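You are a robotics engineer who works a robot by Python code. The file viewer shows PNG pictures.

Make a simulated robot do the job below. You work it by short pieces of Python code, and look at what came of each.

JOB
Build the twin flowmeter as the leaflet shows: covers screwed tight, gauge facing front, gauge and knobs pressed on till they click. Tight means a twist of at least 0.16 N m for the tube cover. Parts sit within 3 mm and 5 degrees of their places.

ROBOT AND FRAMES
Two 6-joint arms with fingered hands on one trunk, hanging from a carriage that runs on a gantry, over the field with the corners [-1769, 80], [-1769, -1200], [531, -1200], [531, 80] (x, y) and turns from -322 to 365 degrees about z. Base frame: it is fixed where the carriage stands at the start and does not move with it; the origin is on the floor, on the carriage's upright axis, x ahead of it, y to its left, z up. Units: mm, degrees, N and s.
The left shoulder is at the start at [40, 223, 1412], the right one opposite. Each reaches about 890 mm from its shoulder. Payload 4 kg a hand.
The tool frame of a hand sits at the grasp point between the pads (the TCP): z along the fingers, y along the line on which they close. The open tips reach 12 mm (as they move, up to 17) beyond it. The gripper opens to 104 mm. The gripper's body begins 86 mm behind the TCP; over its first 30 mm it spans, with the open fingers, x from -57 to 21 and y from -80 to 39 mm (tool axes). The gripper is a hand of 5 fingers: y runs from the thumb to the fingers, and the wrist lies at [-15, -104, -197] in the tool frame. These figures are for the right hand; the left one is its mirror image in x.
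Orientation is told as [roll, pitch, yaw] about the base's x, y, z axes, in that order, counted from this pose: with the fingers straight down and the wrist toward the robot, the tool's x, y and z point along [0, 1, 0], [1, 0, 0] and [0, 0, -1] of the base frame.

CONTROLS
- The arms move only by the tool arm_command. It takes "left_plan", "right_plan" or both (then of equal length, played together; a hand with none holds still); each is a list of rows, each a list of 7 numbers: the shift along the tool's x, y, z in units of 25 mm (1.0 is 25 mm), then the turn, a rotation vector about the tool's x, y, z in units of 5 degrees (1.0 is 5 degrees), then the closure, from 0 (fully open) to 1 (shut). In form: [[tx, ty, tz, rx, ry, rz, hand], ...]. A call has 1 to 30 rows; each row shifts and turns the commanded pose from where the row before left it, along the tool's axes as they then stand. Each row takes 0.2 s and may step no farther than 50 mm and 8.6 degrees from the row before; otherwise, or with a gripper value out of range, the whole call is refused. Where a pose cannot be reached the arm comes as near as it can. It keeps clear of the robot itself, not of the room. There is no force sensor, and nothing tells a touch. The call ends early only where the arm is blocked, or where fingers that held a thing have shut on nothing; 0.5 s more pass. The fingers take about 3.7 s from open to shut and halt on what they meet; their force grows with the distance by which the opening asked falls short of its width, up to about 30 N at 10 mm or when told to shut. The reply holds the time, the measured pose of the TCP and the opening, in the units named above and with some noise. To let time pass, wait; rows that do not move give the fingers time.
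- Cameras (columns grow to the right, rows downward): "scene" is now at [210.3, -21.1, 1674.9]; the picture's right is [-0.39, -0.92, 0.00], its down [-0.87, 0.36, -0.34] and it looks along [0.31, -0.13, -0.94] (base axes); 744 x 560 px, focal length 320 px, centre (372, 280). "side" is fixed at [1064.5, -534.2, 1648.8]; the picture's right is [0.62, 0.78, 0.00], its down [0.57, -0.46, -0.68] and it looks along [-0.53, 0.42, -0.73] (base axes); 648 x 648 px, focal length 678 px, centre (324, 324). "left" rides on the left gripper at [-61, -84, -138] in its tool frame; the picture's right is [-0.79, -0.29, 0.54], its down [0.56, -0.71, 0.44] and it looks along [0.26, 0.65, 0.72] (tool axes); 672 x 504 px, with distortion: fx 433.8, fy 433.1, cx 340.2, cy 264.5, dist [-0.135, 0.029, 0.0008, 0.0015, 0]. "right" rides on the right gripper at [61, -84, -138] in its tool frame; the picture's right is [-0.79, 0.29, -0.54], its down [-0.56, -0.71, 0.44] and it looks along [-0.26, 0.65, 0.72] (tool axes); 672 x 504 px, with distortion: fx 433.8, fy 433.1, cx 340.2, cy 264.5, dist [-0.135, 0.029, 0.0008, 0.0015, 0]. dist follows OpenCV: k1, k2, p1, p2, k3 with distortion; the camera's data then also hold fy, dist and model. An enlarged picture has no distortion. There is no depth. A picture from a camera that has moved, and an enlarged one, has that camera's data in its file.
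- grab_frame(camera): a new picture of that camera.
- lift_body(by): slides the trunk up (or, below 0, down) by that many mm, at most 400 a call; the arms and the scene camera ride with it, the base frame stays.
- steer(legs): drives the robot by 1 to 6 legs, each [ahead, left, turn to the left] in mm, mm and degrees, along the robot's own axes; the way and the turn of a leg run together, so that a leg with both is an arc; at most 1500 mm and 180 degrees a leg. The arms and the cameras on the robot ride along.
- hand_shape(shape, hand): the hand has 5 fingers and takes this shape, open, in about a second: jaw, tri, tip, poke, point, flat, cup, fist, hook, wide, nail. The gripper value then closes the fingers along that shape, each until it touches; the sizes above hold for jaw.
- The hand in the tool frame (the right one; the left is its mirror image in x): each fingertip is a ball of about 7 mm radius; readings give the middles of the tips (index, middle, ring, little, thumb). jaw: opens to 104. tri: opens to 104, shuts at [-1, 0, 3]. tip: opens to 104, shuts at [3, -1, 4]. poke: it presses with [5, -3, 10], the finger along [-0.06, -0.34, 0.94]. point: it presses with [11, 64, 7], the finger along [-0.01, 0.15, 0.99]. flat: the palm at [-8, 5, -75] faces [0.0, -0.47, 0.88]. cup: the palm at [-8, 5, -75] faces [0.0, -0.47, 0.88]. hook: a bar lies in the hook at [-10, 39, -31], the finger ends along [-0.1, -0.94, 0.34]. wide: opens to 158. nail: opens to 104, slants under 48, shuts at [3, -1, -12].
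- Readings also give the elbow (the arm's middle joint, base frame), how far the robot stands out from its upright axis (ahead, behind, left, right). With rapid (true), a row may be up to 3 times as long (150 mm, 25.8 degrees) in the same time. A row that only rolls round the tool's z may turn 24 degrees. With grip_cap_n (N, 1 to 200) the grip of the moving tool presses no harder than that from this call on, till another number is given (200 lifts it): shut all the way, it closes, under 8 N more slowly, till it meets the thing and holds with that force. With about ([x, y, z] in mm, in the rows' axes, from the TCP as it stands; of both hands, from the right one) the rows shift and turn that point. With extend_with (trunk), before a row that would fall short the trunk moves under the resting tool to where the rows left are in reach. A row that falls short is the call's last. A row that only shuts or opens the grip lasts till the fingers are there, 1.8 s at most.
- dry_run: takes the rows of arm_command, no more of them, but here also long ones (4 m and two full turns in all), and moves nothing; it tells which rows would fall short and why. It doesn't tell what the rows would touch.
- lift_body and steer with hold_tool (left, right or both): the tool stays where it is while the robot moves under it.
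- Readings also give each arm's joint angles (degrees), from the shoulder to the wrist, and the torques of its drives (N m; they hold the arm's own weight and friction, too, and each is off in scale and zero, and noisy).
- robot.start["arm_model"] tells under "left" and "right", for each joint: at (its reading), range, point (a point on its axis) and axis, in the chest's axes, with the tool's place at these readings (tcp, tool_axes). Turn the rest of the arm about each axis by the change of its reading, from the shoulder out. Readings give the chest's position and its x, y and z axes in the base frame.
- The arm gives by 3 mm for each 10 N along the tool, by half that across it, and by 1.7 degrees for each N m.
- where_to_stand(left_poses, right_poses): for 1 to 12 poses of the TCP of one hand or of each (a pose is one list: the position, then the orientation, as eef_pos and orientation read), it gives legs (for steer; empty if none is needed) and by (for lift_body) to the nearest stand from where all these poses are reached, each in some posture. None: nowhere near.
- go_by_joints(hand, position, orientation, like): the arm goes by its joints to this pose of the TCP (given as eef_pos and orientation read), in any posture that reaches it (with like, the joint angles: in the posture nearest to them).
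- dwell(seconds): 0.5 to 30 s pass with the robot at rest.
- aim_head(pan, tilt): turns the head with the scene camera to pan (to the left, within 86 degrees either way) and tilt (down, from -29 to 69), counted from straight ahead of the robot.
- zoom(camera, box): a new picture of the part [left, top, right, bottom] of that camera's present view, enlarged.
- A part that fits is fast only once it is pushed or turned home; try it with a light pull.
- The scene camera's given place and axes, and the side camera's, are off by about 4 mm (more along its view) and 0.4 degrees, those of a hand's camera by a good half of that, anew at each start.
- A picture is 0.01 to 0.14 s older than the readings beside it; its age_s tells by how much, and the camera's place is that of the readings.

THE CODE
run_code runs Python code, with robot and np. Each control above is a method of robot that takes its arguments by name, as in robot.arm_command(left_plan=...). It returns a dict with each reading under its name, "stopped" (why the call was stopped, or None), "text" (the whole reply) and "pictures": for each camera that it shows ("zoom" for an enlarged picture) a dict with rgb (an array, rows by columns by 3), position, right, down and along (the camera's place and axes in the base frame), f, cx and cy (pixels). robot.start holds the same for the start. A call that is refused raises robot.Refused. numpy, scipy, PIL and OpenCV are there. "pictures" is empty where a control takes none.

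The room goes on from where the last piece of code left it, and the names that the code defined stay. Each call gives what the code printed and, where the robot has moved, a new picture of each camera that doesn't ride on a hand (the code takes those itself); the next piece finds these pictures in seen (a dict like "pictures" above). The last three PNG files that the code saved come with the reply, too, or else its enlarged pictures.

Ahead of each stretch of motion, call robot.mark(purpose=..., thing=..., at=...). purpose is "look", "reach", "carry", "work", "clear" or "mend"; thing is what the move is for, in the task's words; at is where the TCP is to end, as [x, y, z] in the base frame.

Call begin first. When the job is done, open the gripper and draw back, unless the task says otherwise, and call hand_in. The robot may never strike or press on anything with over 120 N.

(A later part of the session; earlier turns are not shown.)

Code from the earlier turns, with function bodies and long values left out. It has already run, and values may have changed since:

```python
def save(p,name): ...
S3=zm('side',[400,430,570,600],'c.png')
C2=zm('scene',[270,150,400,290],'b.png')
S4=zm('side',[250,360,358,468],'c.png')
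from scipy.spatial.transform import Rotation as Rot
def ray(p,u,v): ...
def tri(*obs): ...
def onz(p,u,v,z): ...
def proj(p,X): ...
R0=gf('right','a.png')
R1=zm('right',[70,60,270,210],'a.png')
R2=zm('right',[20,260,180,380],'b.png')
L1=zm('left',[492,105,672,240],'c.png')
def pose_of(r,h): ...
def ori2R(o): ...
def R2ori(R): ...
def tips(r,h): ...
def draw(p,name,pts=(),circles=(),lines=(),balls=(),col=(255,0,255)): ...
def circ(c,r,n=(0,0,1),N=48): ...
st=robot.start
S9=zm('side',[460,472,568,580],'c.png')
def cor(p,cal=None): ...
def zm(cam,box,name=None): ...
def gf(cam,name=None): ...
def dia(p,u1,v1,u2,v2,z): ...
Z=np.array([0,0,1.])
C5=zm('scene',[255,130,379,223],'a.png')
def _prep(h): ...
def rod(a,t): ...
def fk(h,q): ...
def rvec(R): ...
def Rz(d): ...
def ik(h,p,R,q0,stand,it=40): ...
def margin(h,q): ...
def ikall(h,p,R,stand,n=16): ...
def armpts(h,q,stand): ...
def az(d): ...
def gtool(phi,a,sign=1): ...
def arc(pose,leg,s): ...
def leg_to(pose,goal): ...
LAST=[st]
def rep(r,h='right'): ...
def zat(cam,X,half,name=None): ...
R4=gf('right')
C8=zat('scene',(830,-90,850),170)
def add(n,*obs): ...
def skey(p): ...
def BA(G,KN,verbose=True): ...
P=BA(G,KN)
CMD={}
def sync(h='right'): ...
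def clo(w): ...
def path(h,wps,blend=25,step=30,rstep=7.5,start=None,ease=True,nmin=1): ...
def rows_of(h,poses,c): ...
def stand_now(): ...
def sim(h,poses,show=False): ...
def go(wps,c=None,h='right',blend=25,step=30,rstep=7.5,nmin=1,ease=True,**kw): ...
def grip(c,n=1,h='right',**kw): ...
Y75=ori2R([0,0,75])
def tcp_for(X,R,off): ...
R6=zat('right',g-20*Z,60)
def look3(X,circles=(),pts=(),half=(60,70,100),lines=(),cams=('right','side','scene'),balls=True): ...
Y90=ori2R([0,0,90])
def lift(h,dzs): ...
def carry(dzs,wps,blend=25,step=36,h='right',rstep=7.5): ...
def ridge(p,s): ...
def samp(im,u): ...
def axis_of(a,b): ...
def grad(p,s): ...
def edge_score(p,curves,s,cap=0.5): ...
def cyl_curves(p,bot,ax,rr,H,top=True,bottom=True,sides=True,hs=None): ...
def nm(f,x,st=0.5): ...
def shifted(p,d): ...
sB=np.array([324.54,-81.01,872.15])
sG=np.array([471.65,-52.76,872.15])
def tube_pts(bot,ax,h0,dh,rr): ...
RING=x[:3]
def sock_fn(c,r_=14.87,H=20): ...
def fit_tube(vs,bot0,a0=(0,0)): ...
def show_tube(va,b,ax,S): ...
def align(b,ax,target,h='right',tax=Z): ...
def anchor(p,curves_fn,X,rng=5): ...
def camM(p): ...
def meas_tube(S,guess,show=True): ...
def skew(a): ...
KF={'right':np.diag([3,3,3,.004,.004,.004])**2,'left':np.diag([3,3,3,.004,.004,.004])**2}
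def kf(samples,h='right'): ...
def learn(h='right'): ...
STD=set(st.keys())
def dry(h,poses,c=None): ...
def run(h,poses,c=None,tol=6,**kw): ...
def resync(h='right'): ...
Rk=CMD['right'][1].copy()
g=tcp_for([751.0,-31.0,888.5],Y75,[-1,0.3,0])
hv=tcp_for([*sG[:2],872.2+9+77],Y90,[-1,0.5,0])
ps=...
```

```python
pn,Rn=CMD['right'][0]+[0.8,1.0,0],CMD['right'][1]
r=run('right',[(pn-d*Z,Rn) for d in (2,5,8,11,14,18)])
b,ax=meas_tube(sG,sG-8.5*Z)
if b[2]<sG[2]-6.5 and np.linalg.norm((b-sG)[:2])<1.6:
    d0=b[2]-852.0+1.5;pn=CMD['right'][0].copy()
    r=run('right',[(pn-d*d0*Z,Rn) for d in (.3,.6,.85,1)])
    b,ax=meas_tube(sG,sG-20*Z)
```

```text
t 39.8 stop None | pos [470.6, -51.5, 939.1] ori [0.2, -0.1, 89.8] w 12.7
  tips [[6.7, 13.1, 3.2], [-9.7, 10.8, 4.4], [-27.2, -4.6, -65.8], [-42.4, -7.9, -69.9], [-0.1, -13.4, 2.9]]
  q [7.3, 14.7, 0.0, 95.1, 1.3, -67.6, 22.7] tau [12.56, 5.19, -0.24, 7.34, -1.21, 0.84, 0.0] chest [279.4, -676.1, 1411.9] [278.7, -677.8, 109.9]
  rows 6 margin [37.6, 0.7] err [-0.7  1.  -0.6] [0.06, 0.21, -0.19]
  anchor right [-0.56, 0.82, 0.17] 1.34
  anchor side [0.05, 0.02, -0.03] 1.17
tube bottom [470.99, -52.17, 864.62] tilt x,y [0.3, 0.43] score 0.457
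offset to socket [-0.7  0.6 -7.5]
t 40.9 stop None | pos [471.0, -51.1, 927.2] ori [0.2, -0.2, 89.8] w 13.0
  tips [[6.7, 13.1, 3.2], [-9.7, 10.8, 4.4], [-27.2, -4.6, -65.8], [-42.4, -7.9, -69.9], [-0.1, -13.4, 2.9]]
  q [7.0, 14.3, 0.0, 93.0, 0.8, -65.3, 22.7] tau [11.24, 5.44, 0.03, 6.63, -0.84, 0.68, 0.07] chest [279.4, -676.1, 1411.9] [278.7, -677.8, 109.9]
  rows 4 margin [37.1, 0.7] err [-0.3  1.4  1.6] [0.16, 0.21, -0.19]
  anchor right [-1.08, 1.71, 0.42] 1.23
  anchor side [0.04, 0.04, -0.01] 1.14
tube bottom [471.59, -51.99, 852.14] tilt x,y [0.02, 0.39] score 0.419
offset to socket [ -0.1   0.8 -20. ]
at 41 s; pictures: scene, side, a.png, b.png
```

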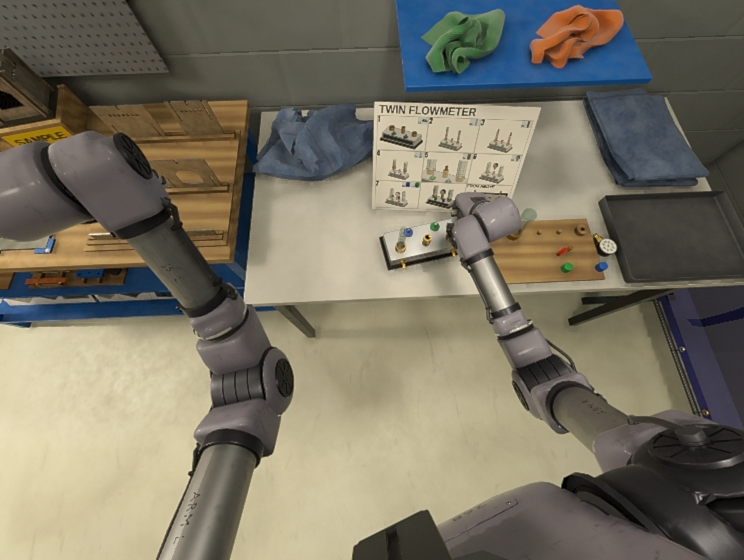

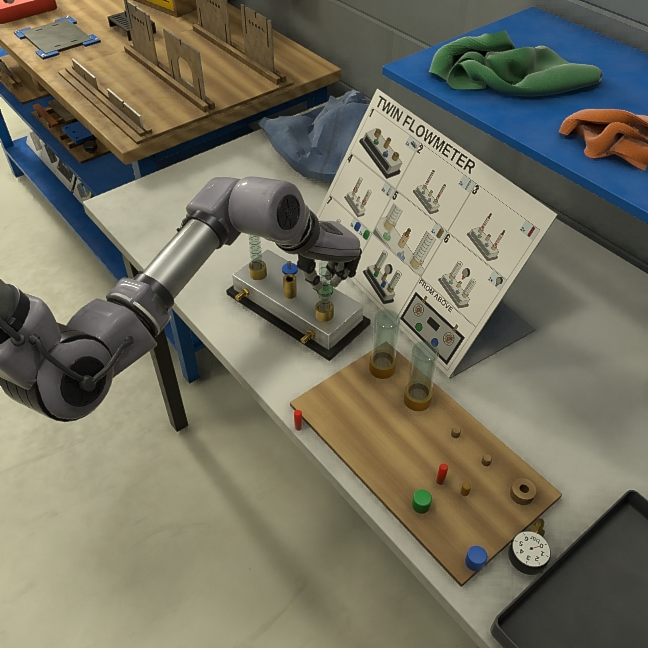

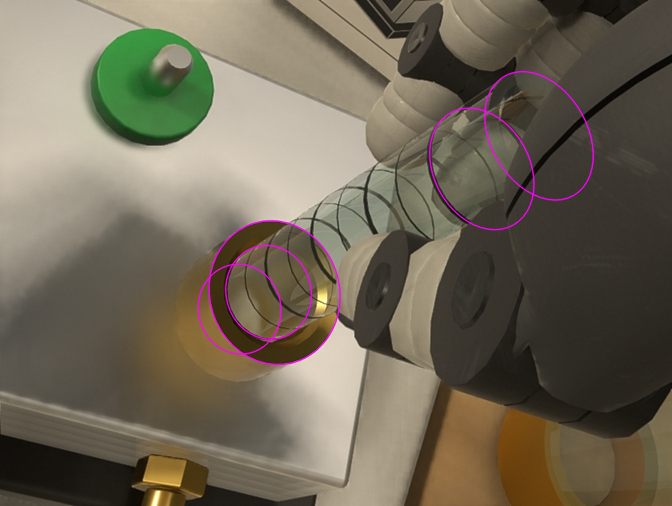

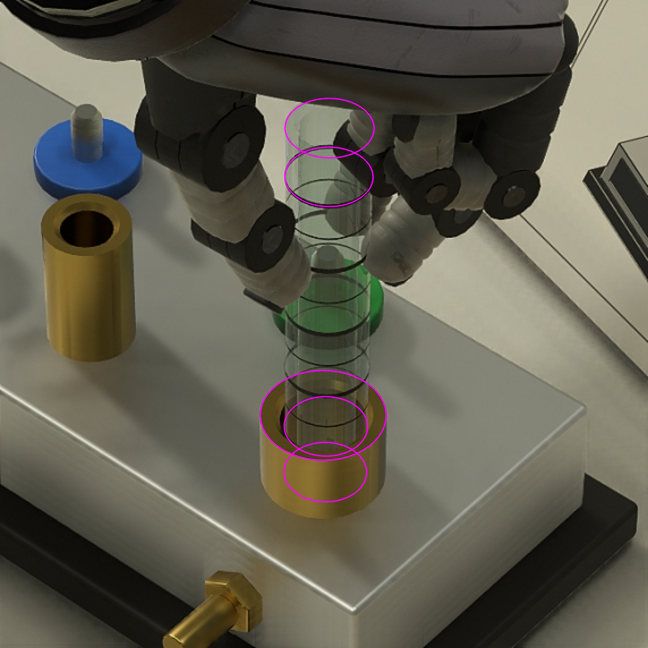

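```python
def reach(p,R,via=None):
    poses=([via] if via else [])+[(np.array(p,float),R)]
    t=dry('right',poses);return 'ok' if t.startswith('every') else ('body' if 'body' in t else 'no')
for nme,S in (('B',sB),('G',sG)):
  for z in (950,1000,1080):
    s=''
    for yaw in (-30,0,30,60,90,105,120,135,150,180,210,235):
        R=ori2R([0,0,yaw]);q,ok=ik('right',[S[0],S[1],z],R,[20,30,0,90,20,-70,0],stand_now())
        s+=f' {yaw}:{reach([S[0],S[1],z],R,(np.array([S[0],S[1],z]),ori2R([0,0,135])))}({q[0]:.0f},{q[1]:.0f})'
    print(nme,z,s)
def fit_cyl(vs,bot,rr,H,free='xy',ax0=(0,0),top=True,bottom=True,hs=None,scales=(2.5,1.2),verbose=True):
    x0=dict(x=bot[0],y=bot[1],z=bot[2],a=ax0[0],b=ax0[1],r=rr,h=H)
    def un(x):
        d=dict(x0);d.update(zip(free,x));return np.array([d['x'],d['y'],d['z']]),axis_of(d['a'],d['b']),d['r'],d['h']
    x=[x0[k] for k in free]
    for s in scales: x,f=nm(lambda x:-sum(edge_score(v,cyl_curves(v,*un(x),top=top,bottom=bottom,hs=hs),s) for v in vs),x,0.4)
    if verbose: print(dict(zip(free,np.round(x,2).tolist())),round(-f/len(vs),2))
    return un(x)
f1=fit_cyl([cor(v) for v in (S3,R1,L1,C8,C5)],P['float1 top']-40*Z,5.9,40,'xyzrh')
f2=fit_cyl([cor(v) for v in (S4,R2,C2)],P['float2 top']-40*Z,5.9,40,'xyzrh')
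fl=fit_cyl([cor(v) for v in (S9,S3,L1,C5)],P['filter top']-20*Z,5.9,20,'xyzrh')
kb=fit_cyl([cor(v) for v in (S9,R1,L1,C8,C5)],P['blue top']-21*Z,12.3,21,'xyzrh')
kg=fit_cyl([cor(v) for v in (S3,R1,C8,C5)],P['green top']-21*Z,12.3,21,'xyzrh')
```

```text
B 950  -30:body(46,-11) 0:body(34,-14) 30:body(24,-15) 60:body(16,-14) 90:ok(12,-10) 105:ok(11,-6) 120:ok(12,-1) 135:ok(13,3) 150:ok(16,7) 180:ok(25,10) 210:ok(36,8) 235:ok(46,4)
B 1000  -30:body(45,-11) 0:body(35,-15) 30:body(25,-17) 60:body(18,-16) 90:ok(14,-11) 105:ok(14,-6) 120:ok(14,-1) 135:ok(16,4) 150:ok(18,8) 180:ok(26,11) 210:ok(36,9) 235:no(45,5)
B 1080  -30:body(49,-13) 0:body(39,-16) 30:body(30,-18) 60:body(24,-18) 90:ok(21,-12) 105:ok(20,-7) 120:ok(21,-2) 135:ok(22,4) 150:ok(24,9) 180:ok(31,13) 210:no(40,11) 235:no(48,7)
G 950  -30:ok(40,3) 0:ok(29,2) 30:ok(19,3) 60:ok(12,7) 90:ok(7,15) 105:ok(7,20) 120:ok(7,25) 135:ok(9,28) 150:ok(13,30) 180:ok(25,29) 210:ok(40,23) 235:ok(54,18)
G 1000  -30:no(41,4) 0:ok(31,2) 30:ok(21,3) 60:ok(14,8) 90:ok(9,17) 105:ok(8,23) 120:ok(8,28) 135:ok(10,32) 150:ok(14,34) 180:ok(25,32) 210:ok(38,26) 235:no(48,20)
G 1080  -30:no(44,4) 0:no(35,2) 30:ok(27,3) 60:ok(20,9) 90:ok(15,20) 105:ok(13,27) 120:ok(13,34) 135:ok(14,38) 150:ok(18,40) 180:ok(29,36) 210:no(41,29) 235:no(50,23)
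{'x': 791.49, 'y': -103.94, 'z': 812.81, 'r': 5.72, 'h': 37.43} 0.99
{'x': 591.62, 'y': -199.23, 'z': 802.78, 'r': 5.88, 'h': 37.02} 1.16
{'x': 824.7, 'y': -90.13, 'z': 813.19, 'r': 5.97, 'h': 17.93} 0.85
{'x': 900.31, 'y': -152.01, 'z': 811.55, 'r': 12.35, 'h': 20.57} 1.27
{'x': 800.43, 'y': -149.74, 'z': 811.21, 'r': 12.19, 'h': 21.04} 1.06
at 41 s; pictures: scene, side
```

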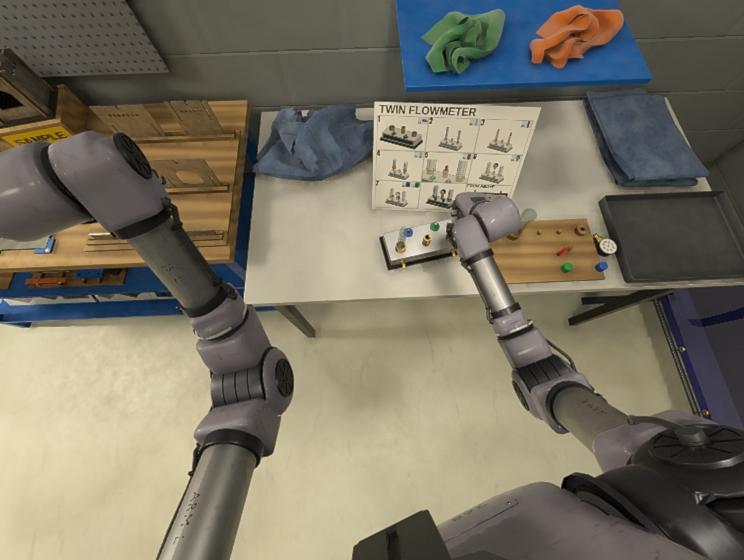

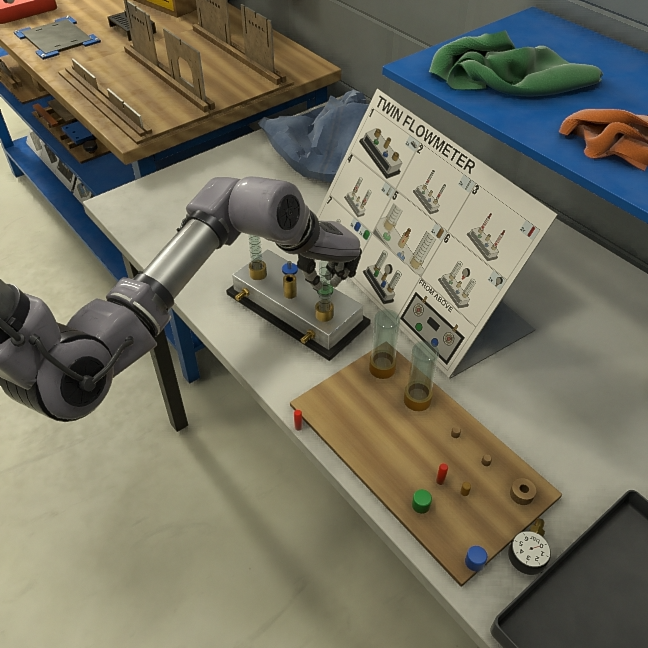

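```python
robot.mark(purpose='clear',thing='second flow tube',at=[471,-52,990])
r=run('right',lift('right',[1,2,2,3,14,36,60]),clo(31));learn()
F2=np.array([591.8,-199.3,802.3]);F1=np.array([791.5,-104.0,811.4])
OFF=[-1.7,0.8,0]
g=tcp_for(F2+34.5*Z,Y90,OFF)
robot.mark(purpose='reach',thing='red float',at=[float(v) for v in g])
ps=path('right',[((500,-100,990),None),(g+70*Z,Y90),(g+27*Z,None)],[20,35],32)
r=run('right',ps,clo(23));learn()
def ocyl(b,rr,H,ax=Z): return [(b,rr,ax),(b+ax*H,rr,ax)]
V=look3(F2+35*Z,circles=ocyl(F2,6,40),half=(50,60,80))
```

```text
t 43.8 stop None | pos [471.7, -51.5, 985.4] ori [0.2, -0.2, 89.8] w 33.7
  tips [[8.2, 23.5, 3.2], [-10.4, 23.1, 3.7], [-25.8, -7.3, -55.3], [-42.1, -9.7, -62.6], [0.4, -24.3, 2.8]]
  q [8.5, 16.5, 0.0, 101.7, 2.9, -75.4, 23.0] tau [12.64, 6.03, 0.03, 7.01, -1.0, 0.67, -0.04] chest [279.3, -676.2, 1411.9] [278.7, -677.8, 109.9]
  rows 7 margin [37.1, 4.1] err [ 0.4  1.  -0.2] [0.16, 0.21, -0.19]
t 46.3 stop None | pos [588.0, -201.0, 866.1] ori [0.2, -0.1, 89.8] w 23.9
  tips [[6.8, 17.1, 4.1], [-10.0, 19.2, 3.6], [-25.8, -7.3, -55.3], [-42.7, -8.8, -60.9], [0.0, -20.0, 3.3]]
  q [-27.4, 31.8, 0.0, 105.3, 5.0, -44.7, 40.8] tau [2.7, 8.16, -0.12, 5.99, -1.22, 0.6, -0.02] chest [279.4, -676.1, 1411.9] [278.7, -677.8, 109.9]
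  rows 10 margin [28.9, 5.9] err [-2.1 -0.9  2.3] [0.1, 0.2, -0.2]
at 46 s; pictures: scene, side, a.png, b.png, c.png
```

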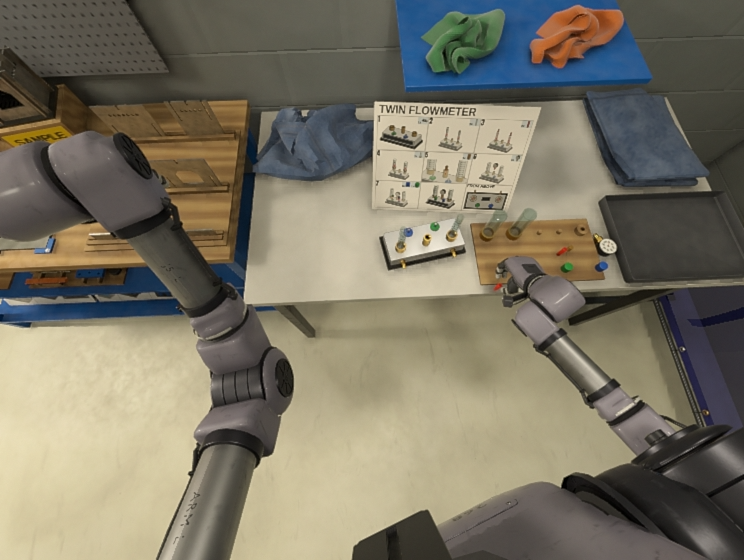

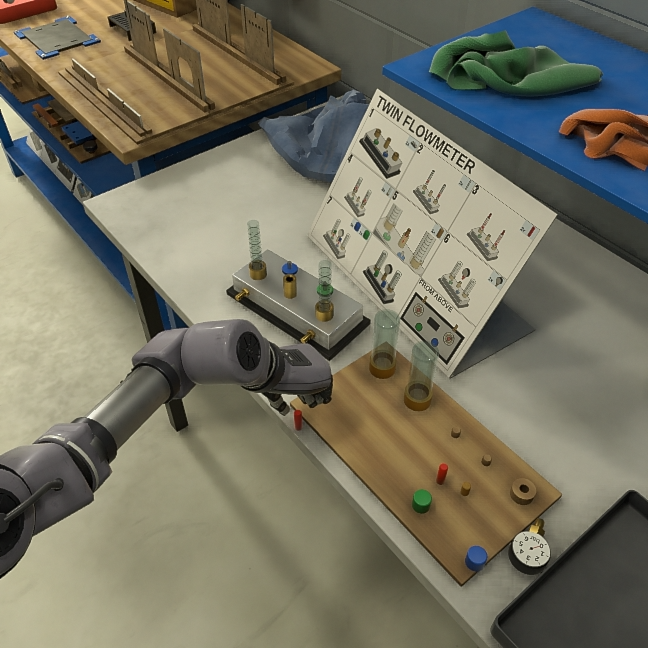

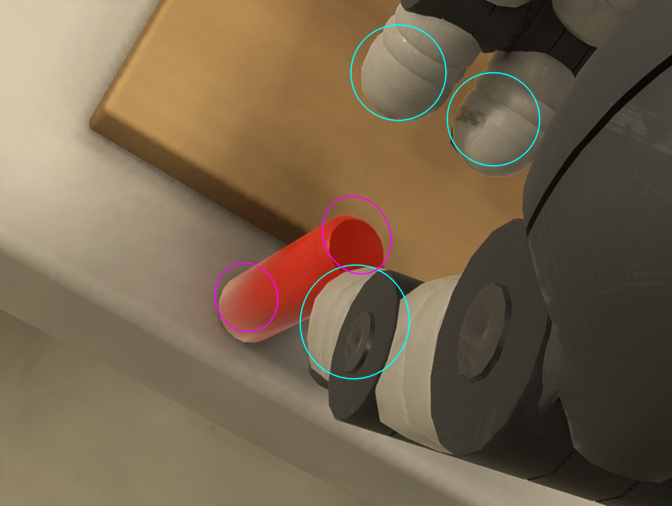

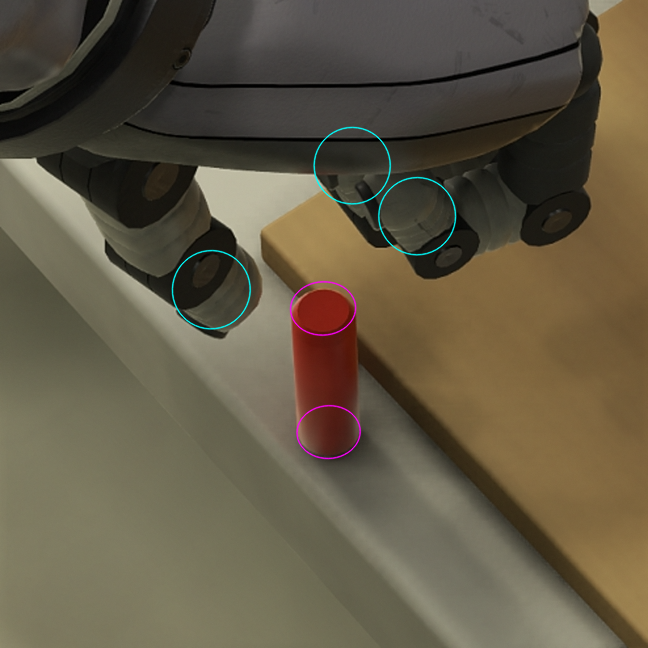

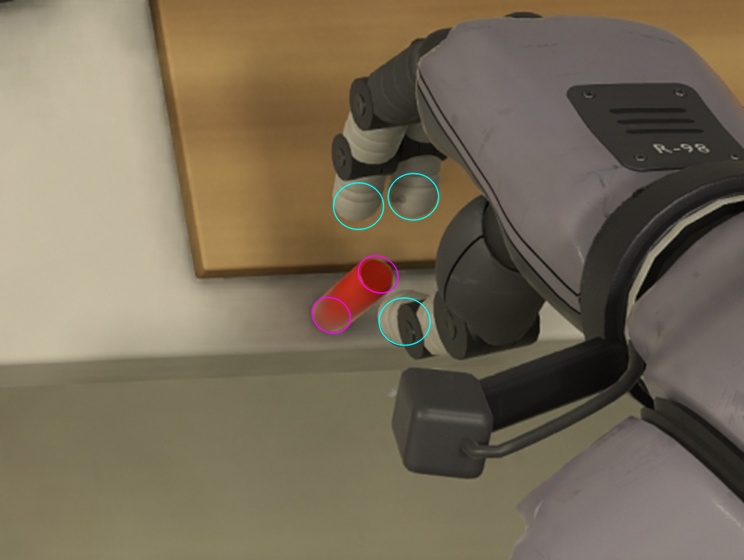

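```python
HE=[]
def he_sample(pic,rd):
    p,R=pose_of(rd,'right');HE.append(np.r_[R.T@(pic['position']-p),Rot.from_matrix(R.T@camM(pic)).as_rotvec(degrees=True)])
for pic,rd in ((R0,st),(R4,LAST[3]),(R6,LAST[4]),(V[0],LAST[-1])): he_sample(pic,rd)
HE.append(np.array([60.23,-82.59,-136.2,-34.96,47.27,140.85]))
print(np.round(np.mean(HE,0),2).tolist(),np.std(HE,0).round(2).tolist())
HEp=np.array([60.7,-83.8,-137.8]);HER=Rot.from_rotvec(np.mean(HE,0)[3:],degrees=True).as_matrix();print(np.round(HER.T,3).tolist())
def hand_est(pic,usecmd=True):
    p,R=pose_of(LAST[-1],'right');Rc=camM(pic)@HER.T
    Rs=[R,Rc]+([CMD['right'][1]] if usecmd else []);Rm=Rot.from_matrix(np.array(Rs)).mean().as_matrix()
    ps=[p,pic['position']-Rm@HEp]+([CMD['right'][0]] if usecmd else [])
    return np.mean(ps,0),Rm
def handview(pic,p,R):
    q={k:v for k,v in pic.items() if k not in('raw','corr')};q['position']=p+R@HEp;q['right'],q['down'],q['along']=(R@HER).T;return cor(q)
def locate(pic,fn,X,usecmd=True):
    p,R=hand_est(pic,usecmd);v=handview(pic,p,R);va=anchor(v,fn,X,3.5);return p+va['position']-v['position'],R,va
def cyl_fn(b,rr,H,**k): return lambda p:cyl_curves(p,b,Z,rr,H,**k)
def float_curves(p,b,ax,top=True,hs=(2,38)):
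    cs=cyl_curves(p,b+1.3*ax,ax,5.95,37.4,top=False,hs=hs)
    if top: cs.append(circ(b+40*ax,4.7,ax,40))
    return cs
pt,Rt,va=locate(V[0],lambda p:float_curves(p,F2,Z),F2+30*Z)
print('hand',pt,'cmd',CMD['right'][0],'float in tool',Rt.T@(F2+40*Z-pt))
draw(va,'a.png',lines=float_curves(va,F2,Z),balls=[(pt+Rt@np.array(t),7) for t in np.array(LAST[-1]['right_fingertips'])[[0,1,4]]])
for v,n in zip(V[1:],'bc'): draw(cor(v),n+'.png',lines=float_curves(cor(v),F2,Z),balls=[(pt+Rt@np.array(t),7) for t in np.array(LAST[-1]['right_fingertips'])[[0,1,4]]])
```

```text
[59.66, -83.14, -136.78, -35.04, 47.48, 140.81] [1.04, 0.41, 1.1, 0.12, 0.1, 0.07]
[[-0.789, 0.289, -0.542], [-0.558, -0.706, 0.436], [-0.257, 0.647, 0.718]]
  anchor right [-0.51, 1.77, 0.71] 1.18
hand [ 588.6 -198.8  865.4] cmd [ 589.5 -200.3  864.4] float in tool [-3.2 -0.6 23.1]
at 46 s; pictures: a.png, b.png, c.png
```

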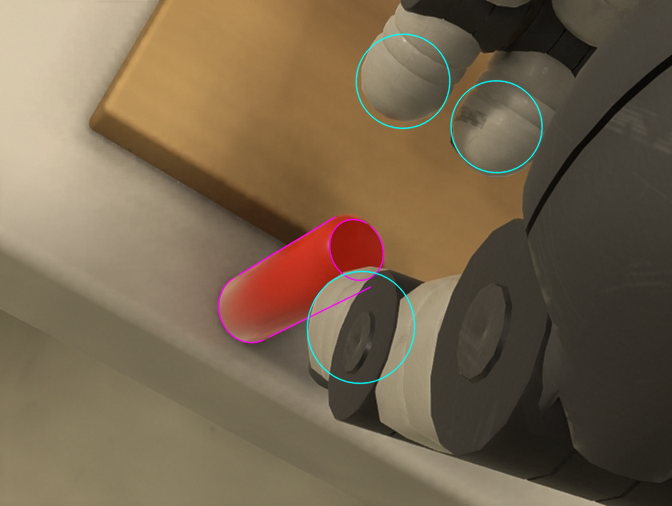

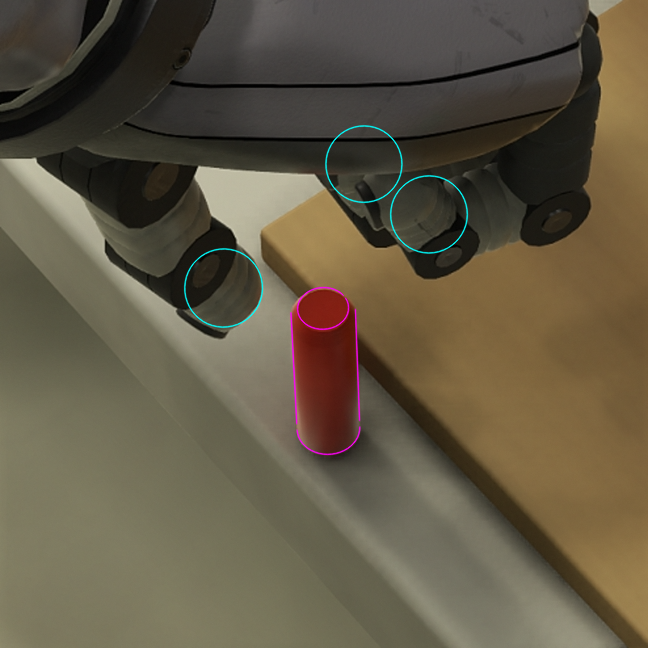

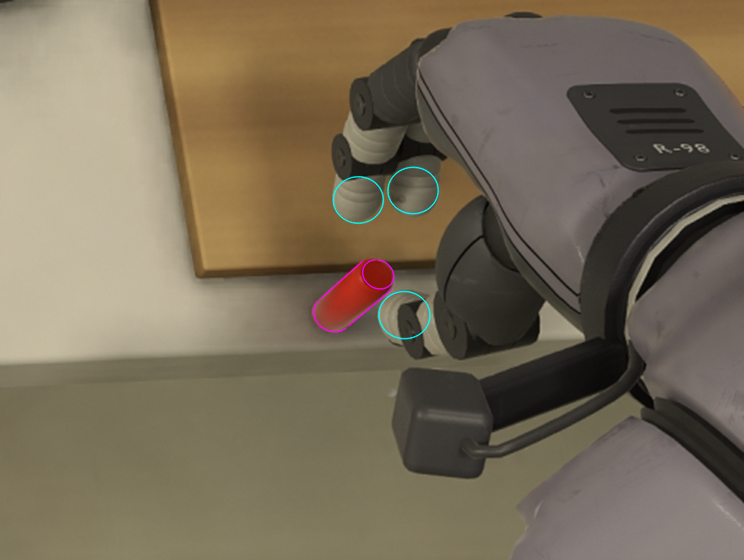

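```python
def adopt(pt,w=0.75): CMD['right'][0]=CMD['right'][0]*(1-w)+pt*w
adopt(pt)
r=go([(g,Y90)],step=10)
pic=zat('right',F2+25*Z,50);pt,Rt,va=locate(pic,lambda p:float_curves(p,F2,Z),F2+30*Z)
off=Rt.T@(F2+31*Z-pt);print('float in tool',off)
draw(va,'a.png',lines=float_curves(va,F2,Z))
if np.linalg.norm(off[:2]-OFF[:2])<2.5:
    adopt(pt)
    r=go([(g,Y90)],c=1.0,nmin=7,grip_cap_n=7)
    zat('right',F2+25*Z,50,'b.png');zat('side',F2+25*Z,50,'c.png')
```

```text
t 47.8 stop None | pos [591.4, -200.9, 835.4] ori [-0.2, -0.1, 90.1] w 23.9
  tips [[6.8, 17.1, 4.1], [-10.0, 19.2, 3.6], [-25.8, -7.3, -55.3], [-42.7, -8.8, -60.9], [0.0, -20.0, 3.3]]
  q [-25.1, 28.5, 0.0, 99.3, 4.2, -40.8, 37.2] tau [2.34, 7.91, 0.06, 6.1, -1.19, 0.6, 0.05] chest [279.3, -676.1, 1411.9] [278.7, -677.8, 109.9]
  rows 5 margin [39.1, 1.6] err [ 1.3 -0.8 -1.4] [0.1, -0.2, 0.1]
  anchor right [-0.19, 1.21, 0.66] 1.17
float in tool [-0.5 -0.2  2.8]
t 50.4 stop None | pos [591.9, -201.5, 837.2] ori [-0.2, -0.1, 90.1] w 0.0
  tips [[5.1, -1.7, 2.6], [-9.8, 7.8, 4.3], [-27.0, -6.0, -64.3], [-41.9, -8.5, -68.9], [-0.9, -12.1, 2.3]]
  q [-25.6, 28.6, 0.0, 99.8, 4.0, -40.9, 37.6] tau [2.09, 8.41, -0.09, 5.68, -1.2, 0.65, 0.04] chest [279.4, -676.2, 1411.9] [278.7, -677.8, 109.9]
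  rows 7 margin [40.8, 0.3] err [ 1.8 -1.4  0.4] [0.1, -0.2, 0.1]
at 50 s; pictures: scene, side, a.png, b.png, c.png
```

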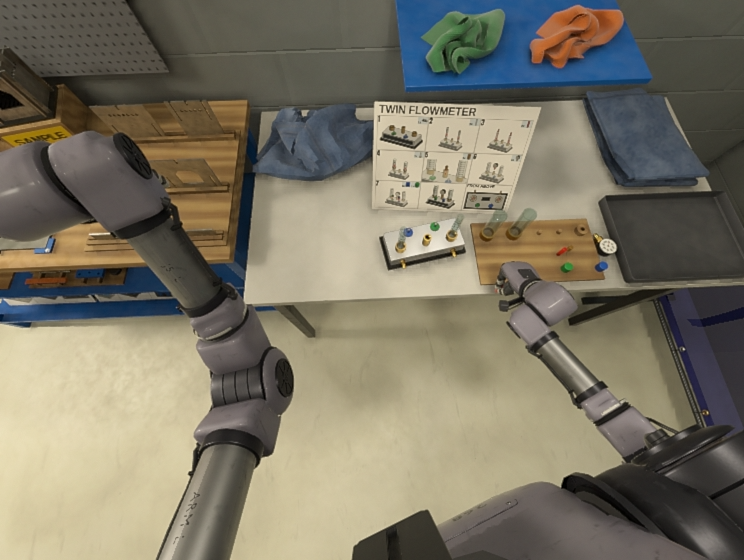

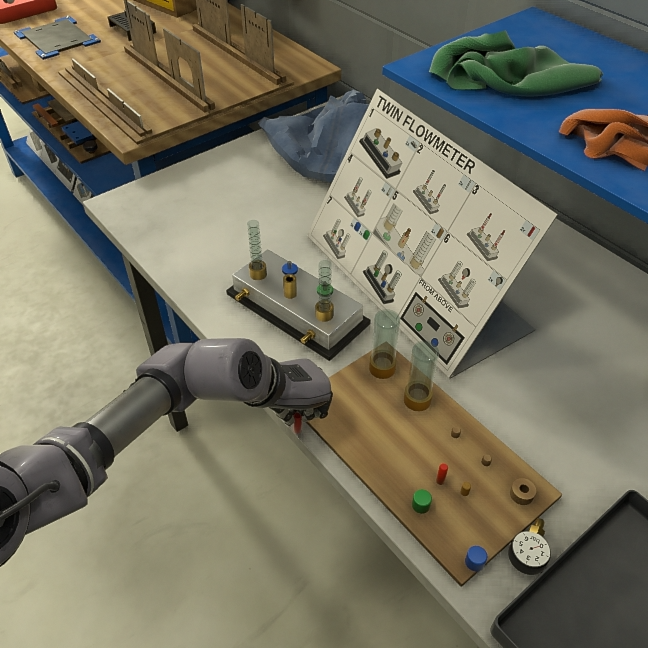

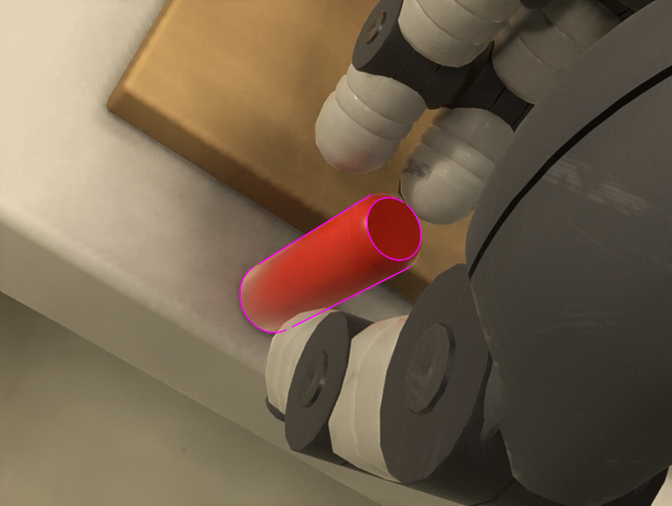

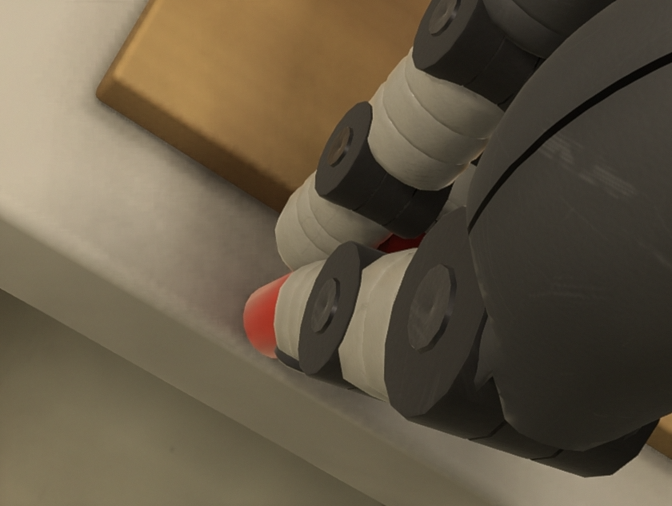

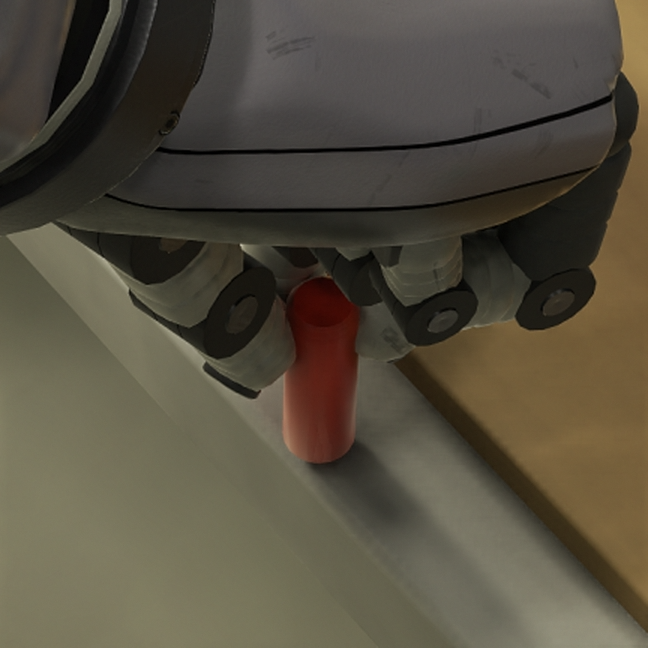

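```python
V=[zat(c,F2+25*Z,45) for c in ('right','side','scene')]
p,R=hand_est(V[0]);vs=[handview(V[0],p,R),cor(V[1]),cor(V[2])]
def fit_float(vs,b0,free=5,hs=(2,22),tops=(False,True,False)):
    best=None
    for d in ((0,0),(2,0),(-2,0),(0,2),(0,-2)):
        x=np.r_[b0+[*d,0],0,0]
        for s in (3,1.3): x,f=nm(lambda x:-sum(edge_score(v,float_curves(v,x[:3],axis_of(*x[3:]),top=t,hs=hs),s) for v,t in zip(vs,tops))+0.01*(x[2]-b0[2])**2,x,0.7)
        if best is None or f<best[0]: best=(f,x)
    f,x=best;print('float bottom',np.round(x[:3],2).tolist(),'tilt',np.round(x[3:],1).tolist(),round(-f/len(vs),2));return x[:3],axis_of(*x[3:])
b,ax=fit_float(vs,F2+[4,-3,0])
for v,n in zip(vs,'abc'): draw(v,n+'.png',lines=float_curves(v,b,ax),col=(0,255,255))
print(p,R.T@(b+31*ax-p))
```

```text
float bottom [595.29, -203.97, 802.83] tilt [2.8, 0.9] 0.8
[ 590.8 -201.   837. ] [-6.  -2.5  3.2]
at 50 s; pictures: a.png, b.png, c.png
```

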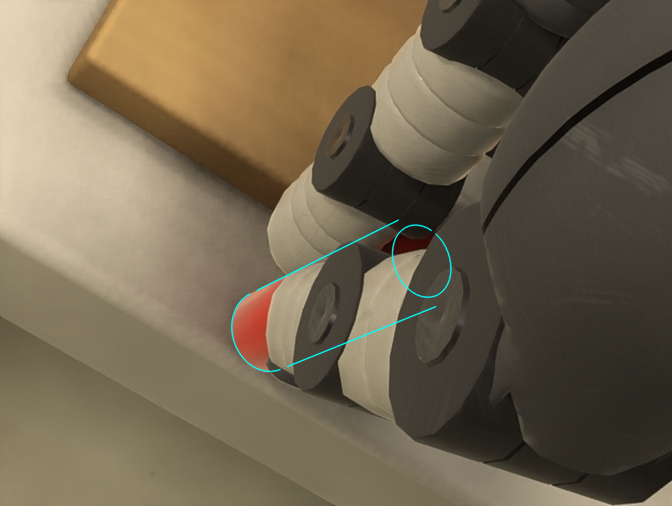

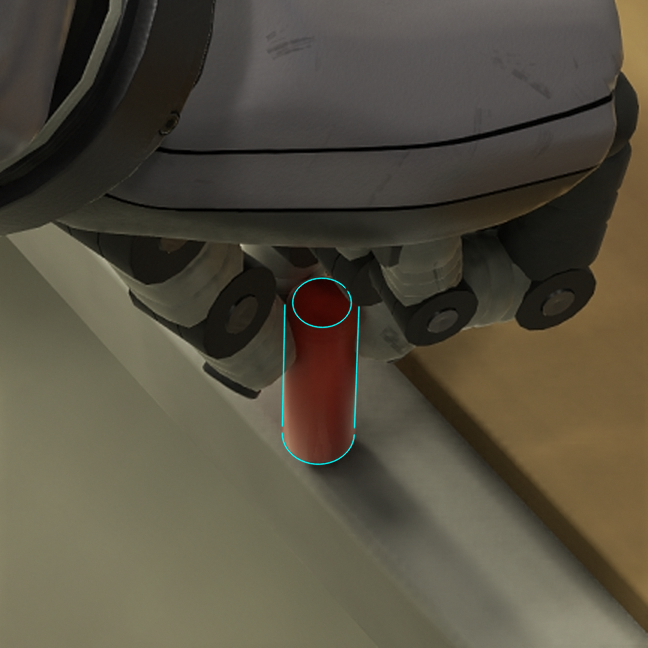

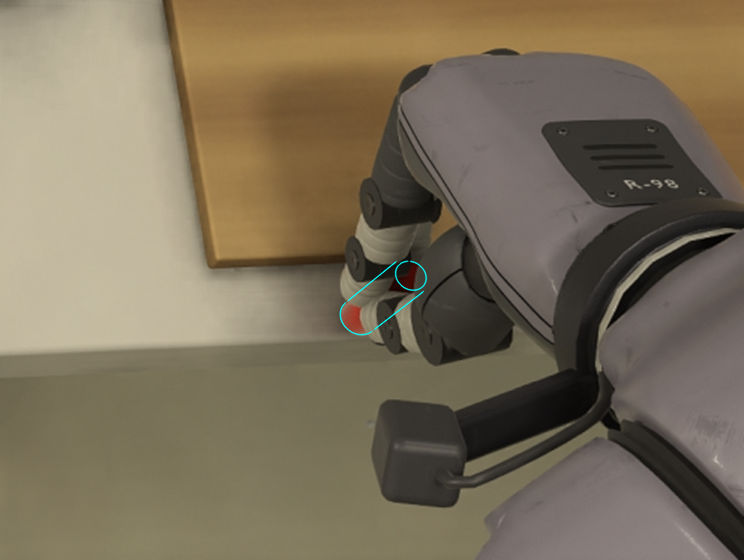

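```python
robot.mark(purpose='carry',thing='red float',at=[float(sG[0]),float(sG[1]),980])
inh=R.T@(b-p)
r=run('right',carry([4,11,19],[((580,-165,880),None)],step=18));learn()
def meas_float(inh,half=45,cams=('right','side','scene'),tops=(False,True,False)):
    p,R=pose_of(LAST[-1],'right');b0=p+R@inh
    V=[zat(c,b0+20*Z,half) for c in cams]
    p,R=hand_est(V[0]);vs=[handview(V[0],p,R)]+[cor(v) for v in V[1:]]
    b,ax=fit_float(vs,p+R@inh,tops=tops)
    for v,n in zip(vs,'abc'): draw(v,n+'.png',lines=float_curves(v,b,ax),col=(0,255,255))
    print('in hand',R.T@(b-p),'was',inh);return b,ax,R.T@(b-p)
b,ax,inh=meas_float(inh)
```

```text
t 52.2 stop None | pos [582.0, -166.2, 881.8] ori [-0.2, -0.1, 90.1] w 0.0
  tips [[5.1, -1.7, 2.6], [-9.8, 7.8, 4.3], [-27.0, -6.0, -64.3], [-41.9, -8.5, -68.9], [-0.9, -12.1, 2.3]]
  q [-21.3, 31.7, 0.0, 104.5, 8.1, -49.5, 36.8] tau [3.58, 8.51, 0.07, 6.11, -1.33, 0.7, 0.15] chest [279.4, -676.2, 1411.9] [278.7, -677.8, 109.9]
  rows 7 margin [39.3, 2.3] err [ 2.  -1.2  1.8] [0.1, -0.2, 0.1]
float bottom [585.12, -169.8, 848.29] tilt [3.9, 2.5] 0.69
in hand [-3.5 -4.2 32.1] was [-4.4 -3.  34.1]
at 52 s; pictures: scene, side, a.png, b.png, c.png
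```

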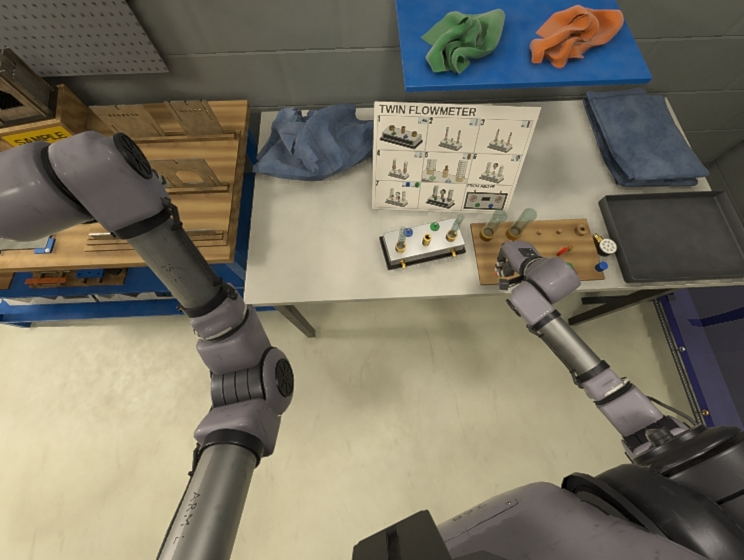

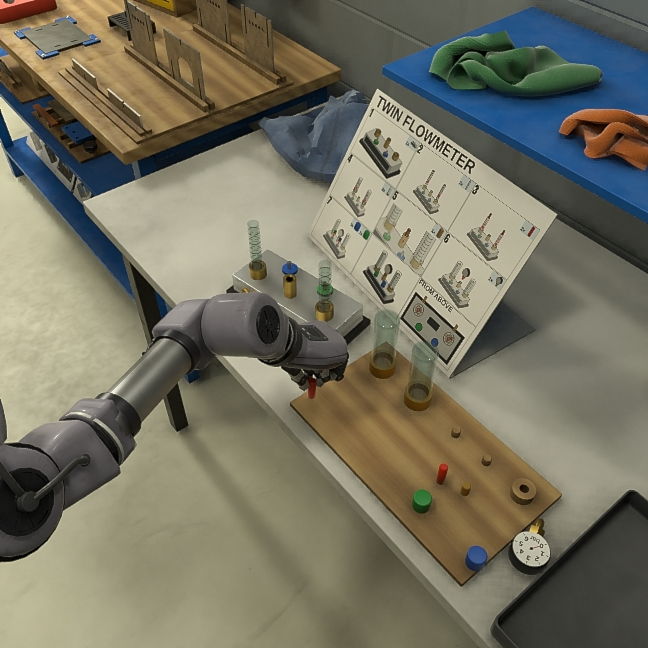

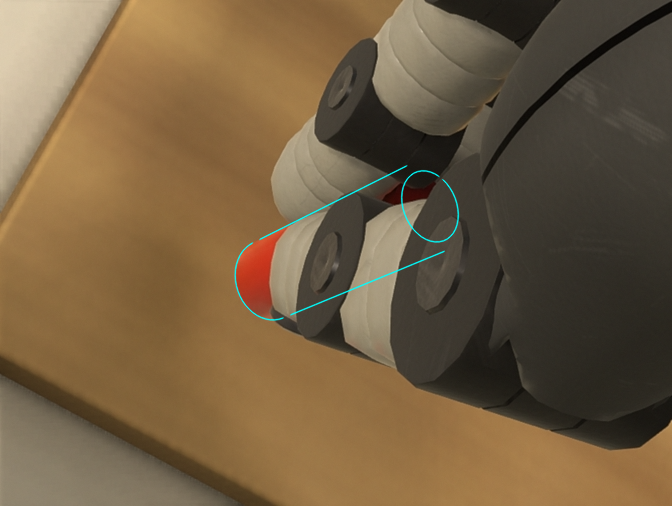

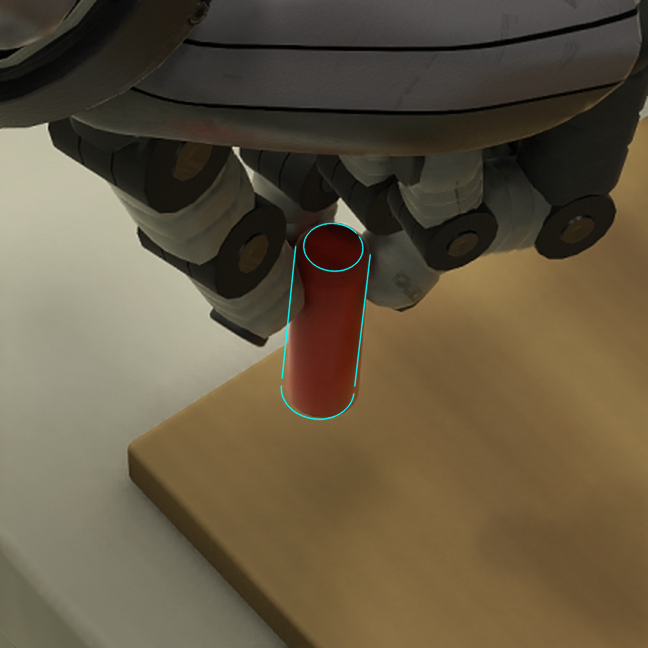

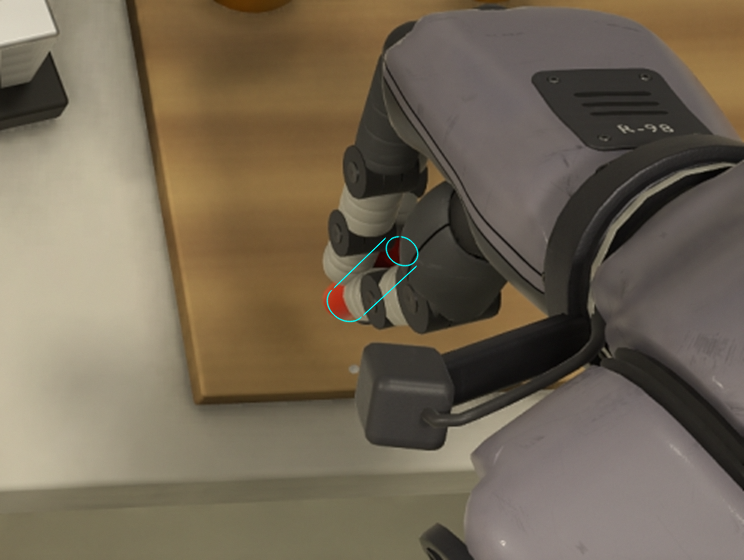

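```python
TB={}
for k,S in (('B',sB),('G',sG)):
    vs=[anchor(cor(zat(c,S+40*Z,75)),sock_fn(S),S,3) for c in ('side','scene')]
    bt,at=fit_tube(vs,S-20*Z)
    x=np.r_[bt+110*at,6.8]
    for s in (2,1): x,f=nm(lambda x:-sum(edge_score(v,[circ(x[:3],9.85),circ(x[:3],x[3])],s) for v in vs),x,0.3)
    print(k,'top',np.round(x,2).tolist());TB[k]=(bt,at,x[:3])
draw(vs[0],'a.png',circles=[(x[:3],9.85),(x[:3],x[3])]);draw(vs[1],'b.png',circles=[(x[:3],9.85),(x[:3],x[3])])
zat('side',sG+85*Z,20,'c.png')
```

```text
anchor side [-0.1, -0.05, 0.06] 1.15
  anchor scene [0.42, -0.1, 0.0] 1.16
tube bottom [324.07, -81.16, 852.27] tilt x,y [0.02, -0.12] score 0.484
B top [324.04, -81.33, 962.84, 7.13]
  anchor side [0.0, 0.03, 0.02] 1.13
  anchor scene [0.55, 0.02, 0.18] 1.31
tube bottom [471.72, -52.05, 852.19] tilt x,y [0.17, -0.0] score 0.493
G top [471.95, -52.07, 962.99, 7.86]
at 52 s; pictures: a.png, b.png, c.png
```

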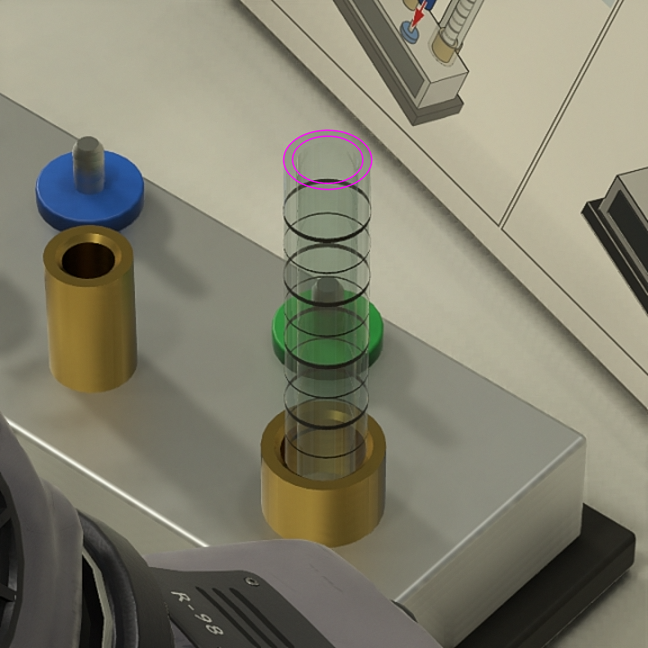

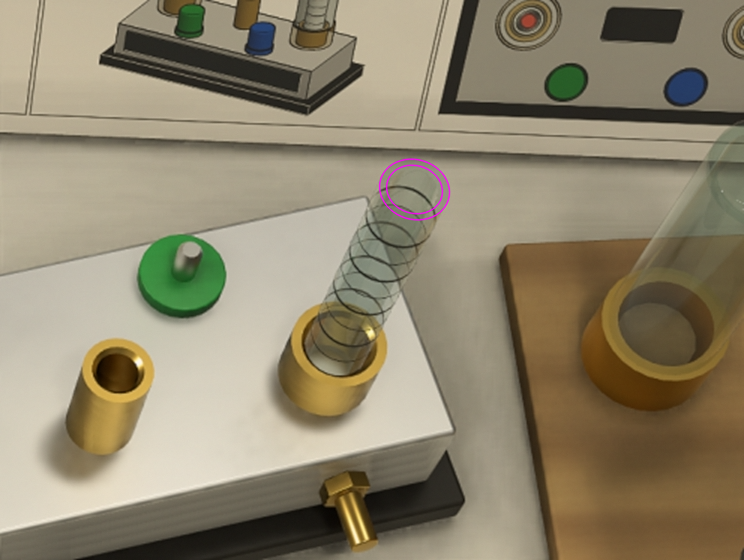

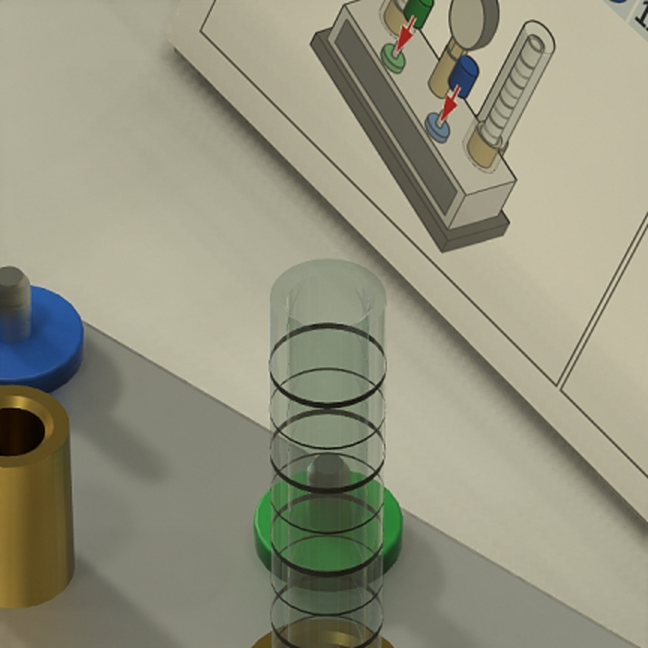

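```python
def upright(ax,R):
    v=np.cross(ax,Z);s=np.linalg.norm(v);return (rod(v/s,np.arcsin(s)) if s>1e-9 else np.eye(3))@R
inh=np.array([-4.2,-3.4,33.8]);Rn=upright(axis_of(3.3,1.7),CMD['right'][1])
mG=TB['G'][0]+110*TB['G'][1];mB=TB['B'][0]+110*TB['B'][1]
hv=tcp_for(mG+7*Z,Rn,inh)
r=go([((530,-115,990),Rn),(hv+25*Z,Rn),(hv,None)],blend=[45,18],step=30);learn()
def anchor_tube(p,T):
    X=T[0]+80*T[1];d=X-p['position'];d/=np.linalg.norm(d);a=np.cross(d,Z);a/=np.linalg.norm(a);b=np.cross(d,a);pts=tube_pts(T[0],T[1],*RING)
    sc=lambda x,s:samp(ridge(p,s),proj(shifted(p,a*x[0]+b*x[1]),pts)).mean()
    ridge(p,2.0);ridge(p,1.2)
    x=max((sc((i,j),2.0),i,j) for i in np.arange(-3,3.1,.5) for j in np.arange(-3,3.1,.5))[1:]
    x,f=nm(lambda x:-sc(x,1.2),x,0.3);print('  anchor',p['cam'],np.round(a*x[0]+b*x[1],2).tolist(),round(-f,2));return shifted(p,a*x[0]+b*x[1])
def meas_float_at(T,inh):
    m=T[0]+110*T[1];V=[zat(c,m,50) for c in ('right','side')]
    p,R=hand_est(V[0]);v0=handview(V[0],p,R);vs=[anchor_tube(v0,T),anchor_tube(cor(V[1]),T)]
    p=p+vs[0]['position']-v0['position'];print('by hand pose',p+R@inh-m)
    b,ax=fit_float(vs,p+R@inh);print('offset',b-m)
    for v,n in zip(vs,'ab'): draw(v,n+'.png',lines=float_curves(v,b,ax),circles=[(m,9.9),(T[0]+T[1]*(RING[0]+4*RING[1]),9.9)],col=(0,255,255))
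    return b,ax
b,ax=meas_float_at(TB['G'],inh)
```

```text
t 54.6 stop None | pos [466.0, -50.9, 1001.4] ori [-3.5, -1.7, 90.2] w 0.0
  tips [[4.7, -2.3, 2.3], [-9.8, 7.8, 4.3], [-27.1, -4.5, -63.7], [-41.9, -8.5, -68.9], [-0.3, -12.1, 4.4]]
  q [9.8, 13.5, 0.0, 103.0, -2.8, -77.4, 20.4] tau [12.08, 5.04, -0.08, 7.33, -1.22, 0.76, 0.15] chest [279.3, -676.3, 1411.9] [278.7, -677.8, 109.9]
  rows 10 margin [29.7, 5.5] err [ 0.1 -1.3 -1.4] [0.02, -0.17, 0.11]
  anchor right [-0.07, 0.16, 0.04] 0.25
  anchor side [0.02, 0.07, 0.03] 0.24
by hand pose [-0.  -1.3  5.7]
float bottom [471.88, -53.26, 967.85] tilt [0.5, -0.5] 1.05
offset [-0.2 -1.2  5.7]
at 55 s; pictures: scene, side, a.png, b.png
```

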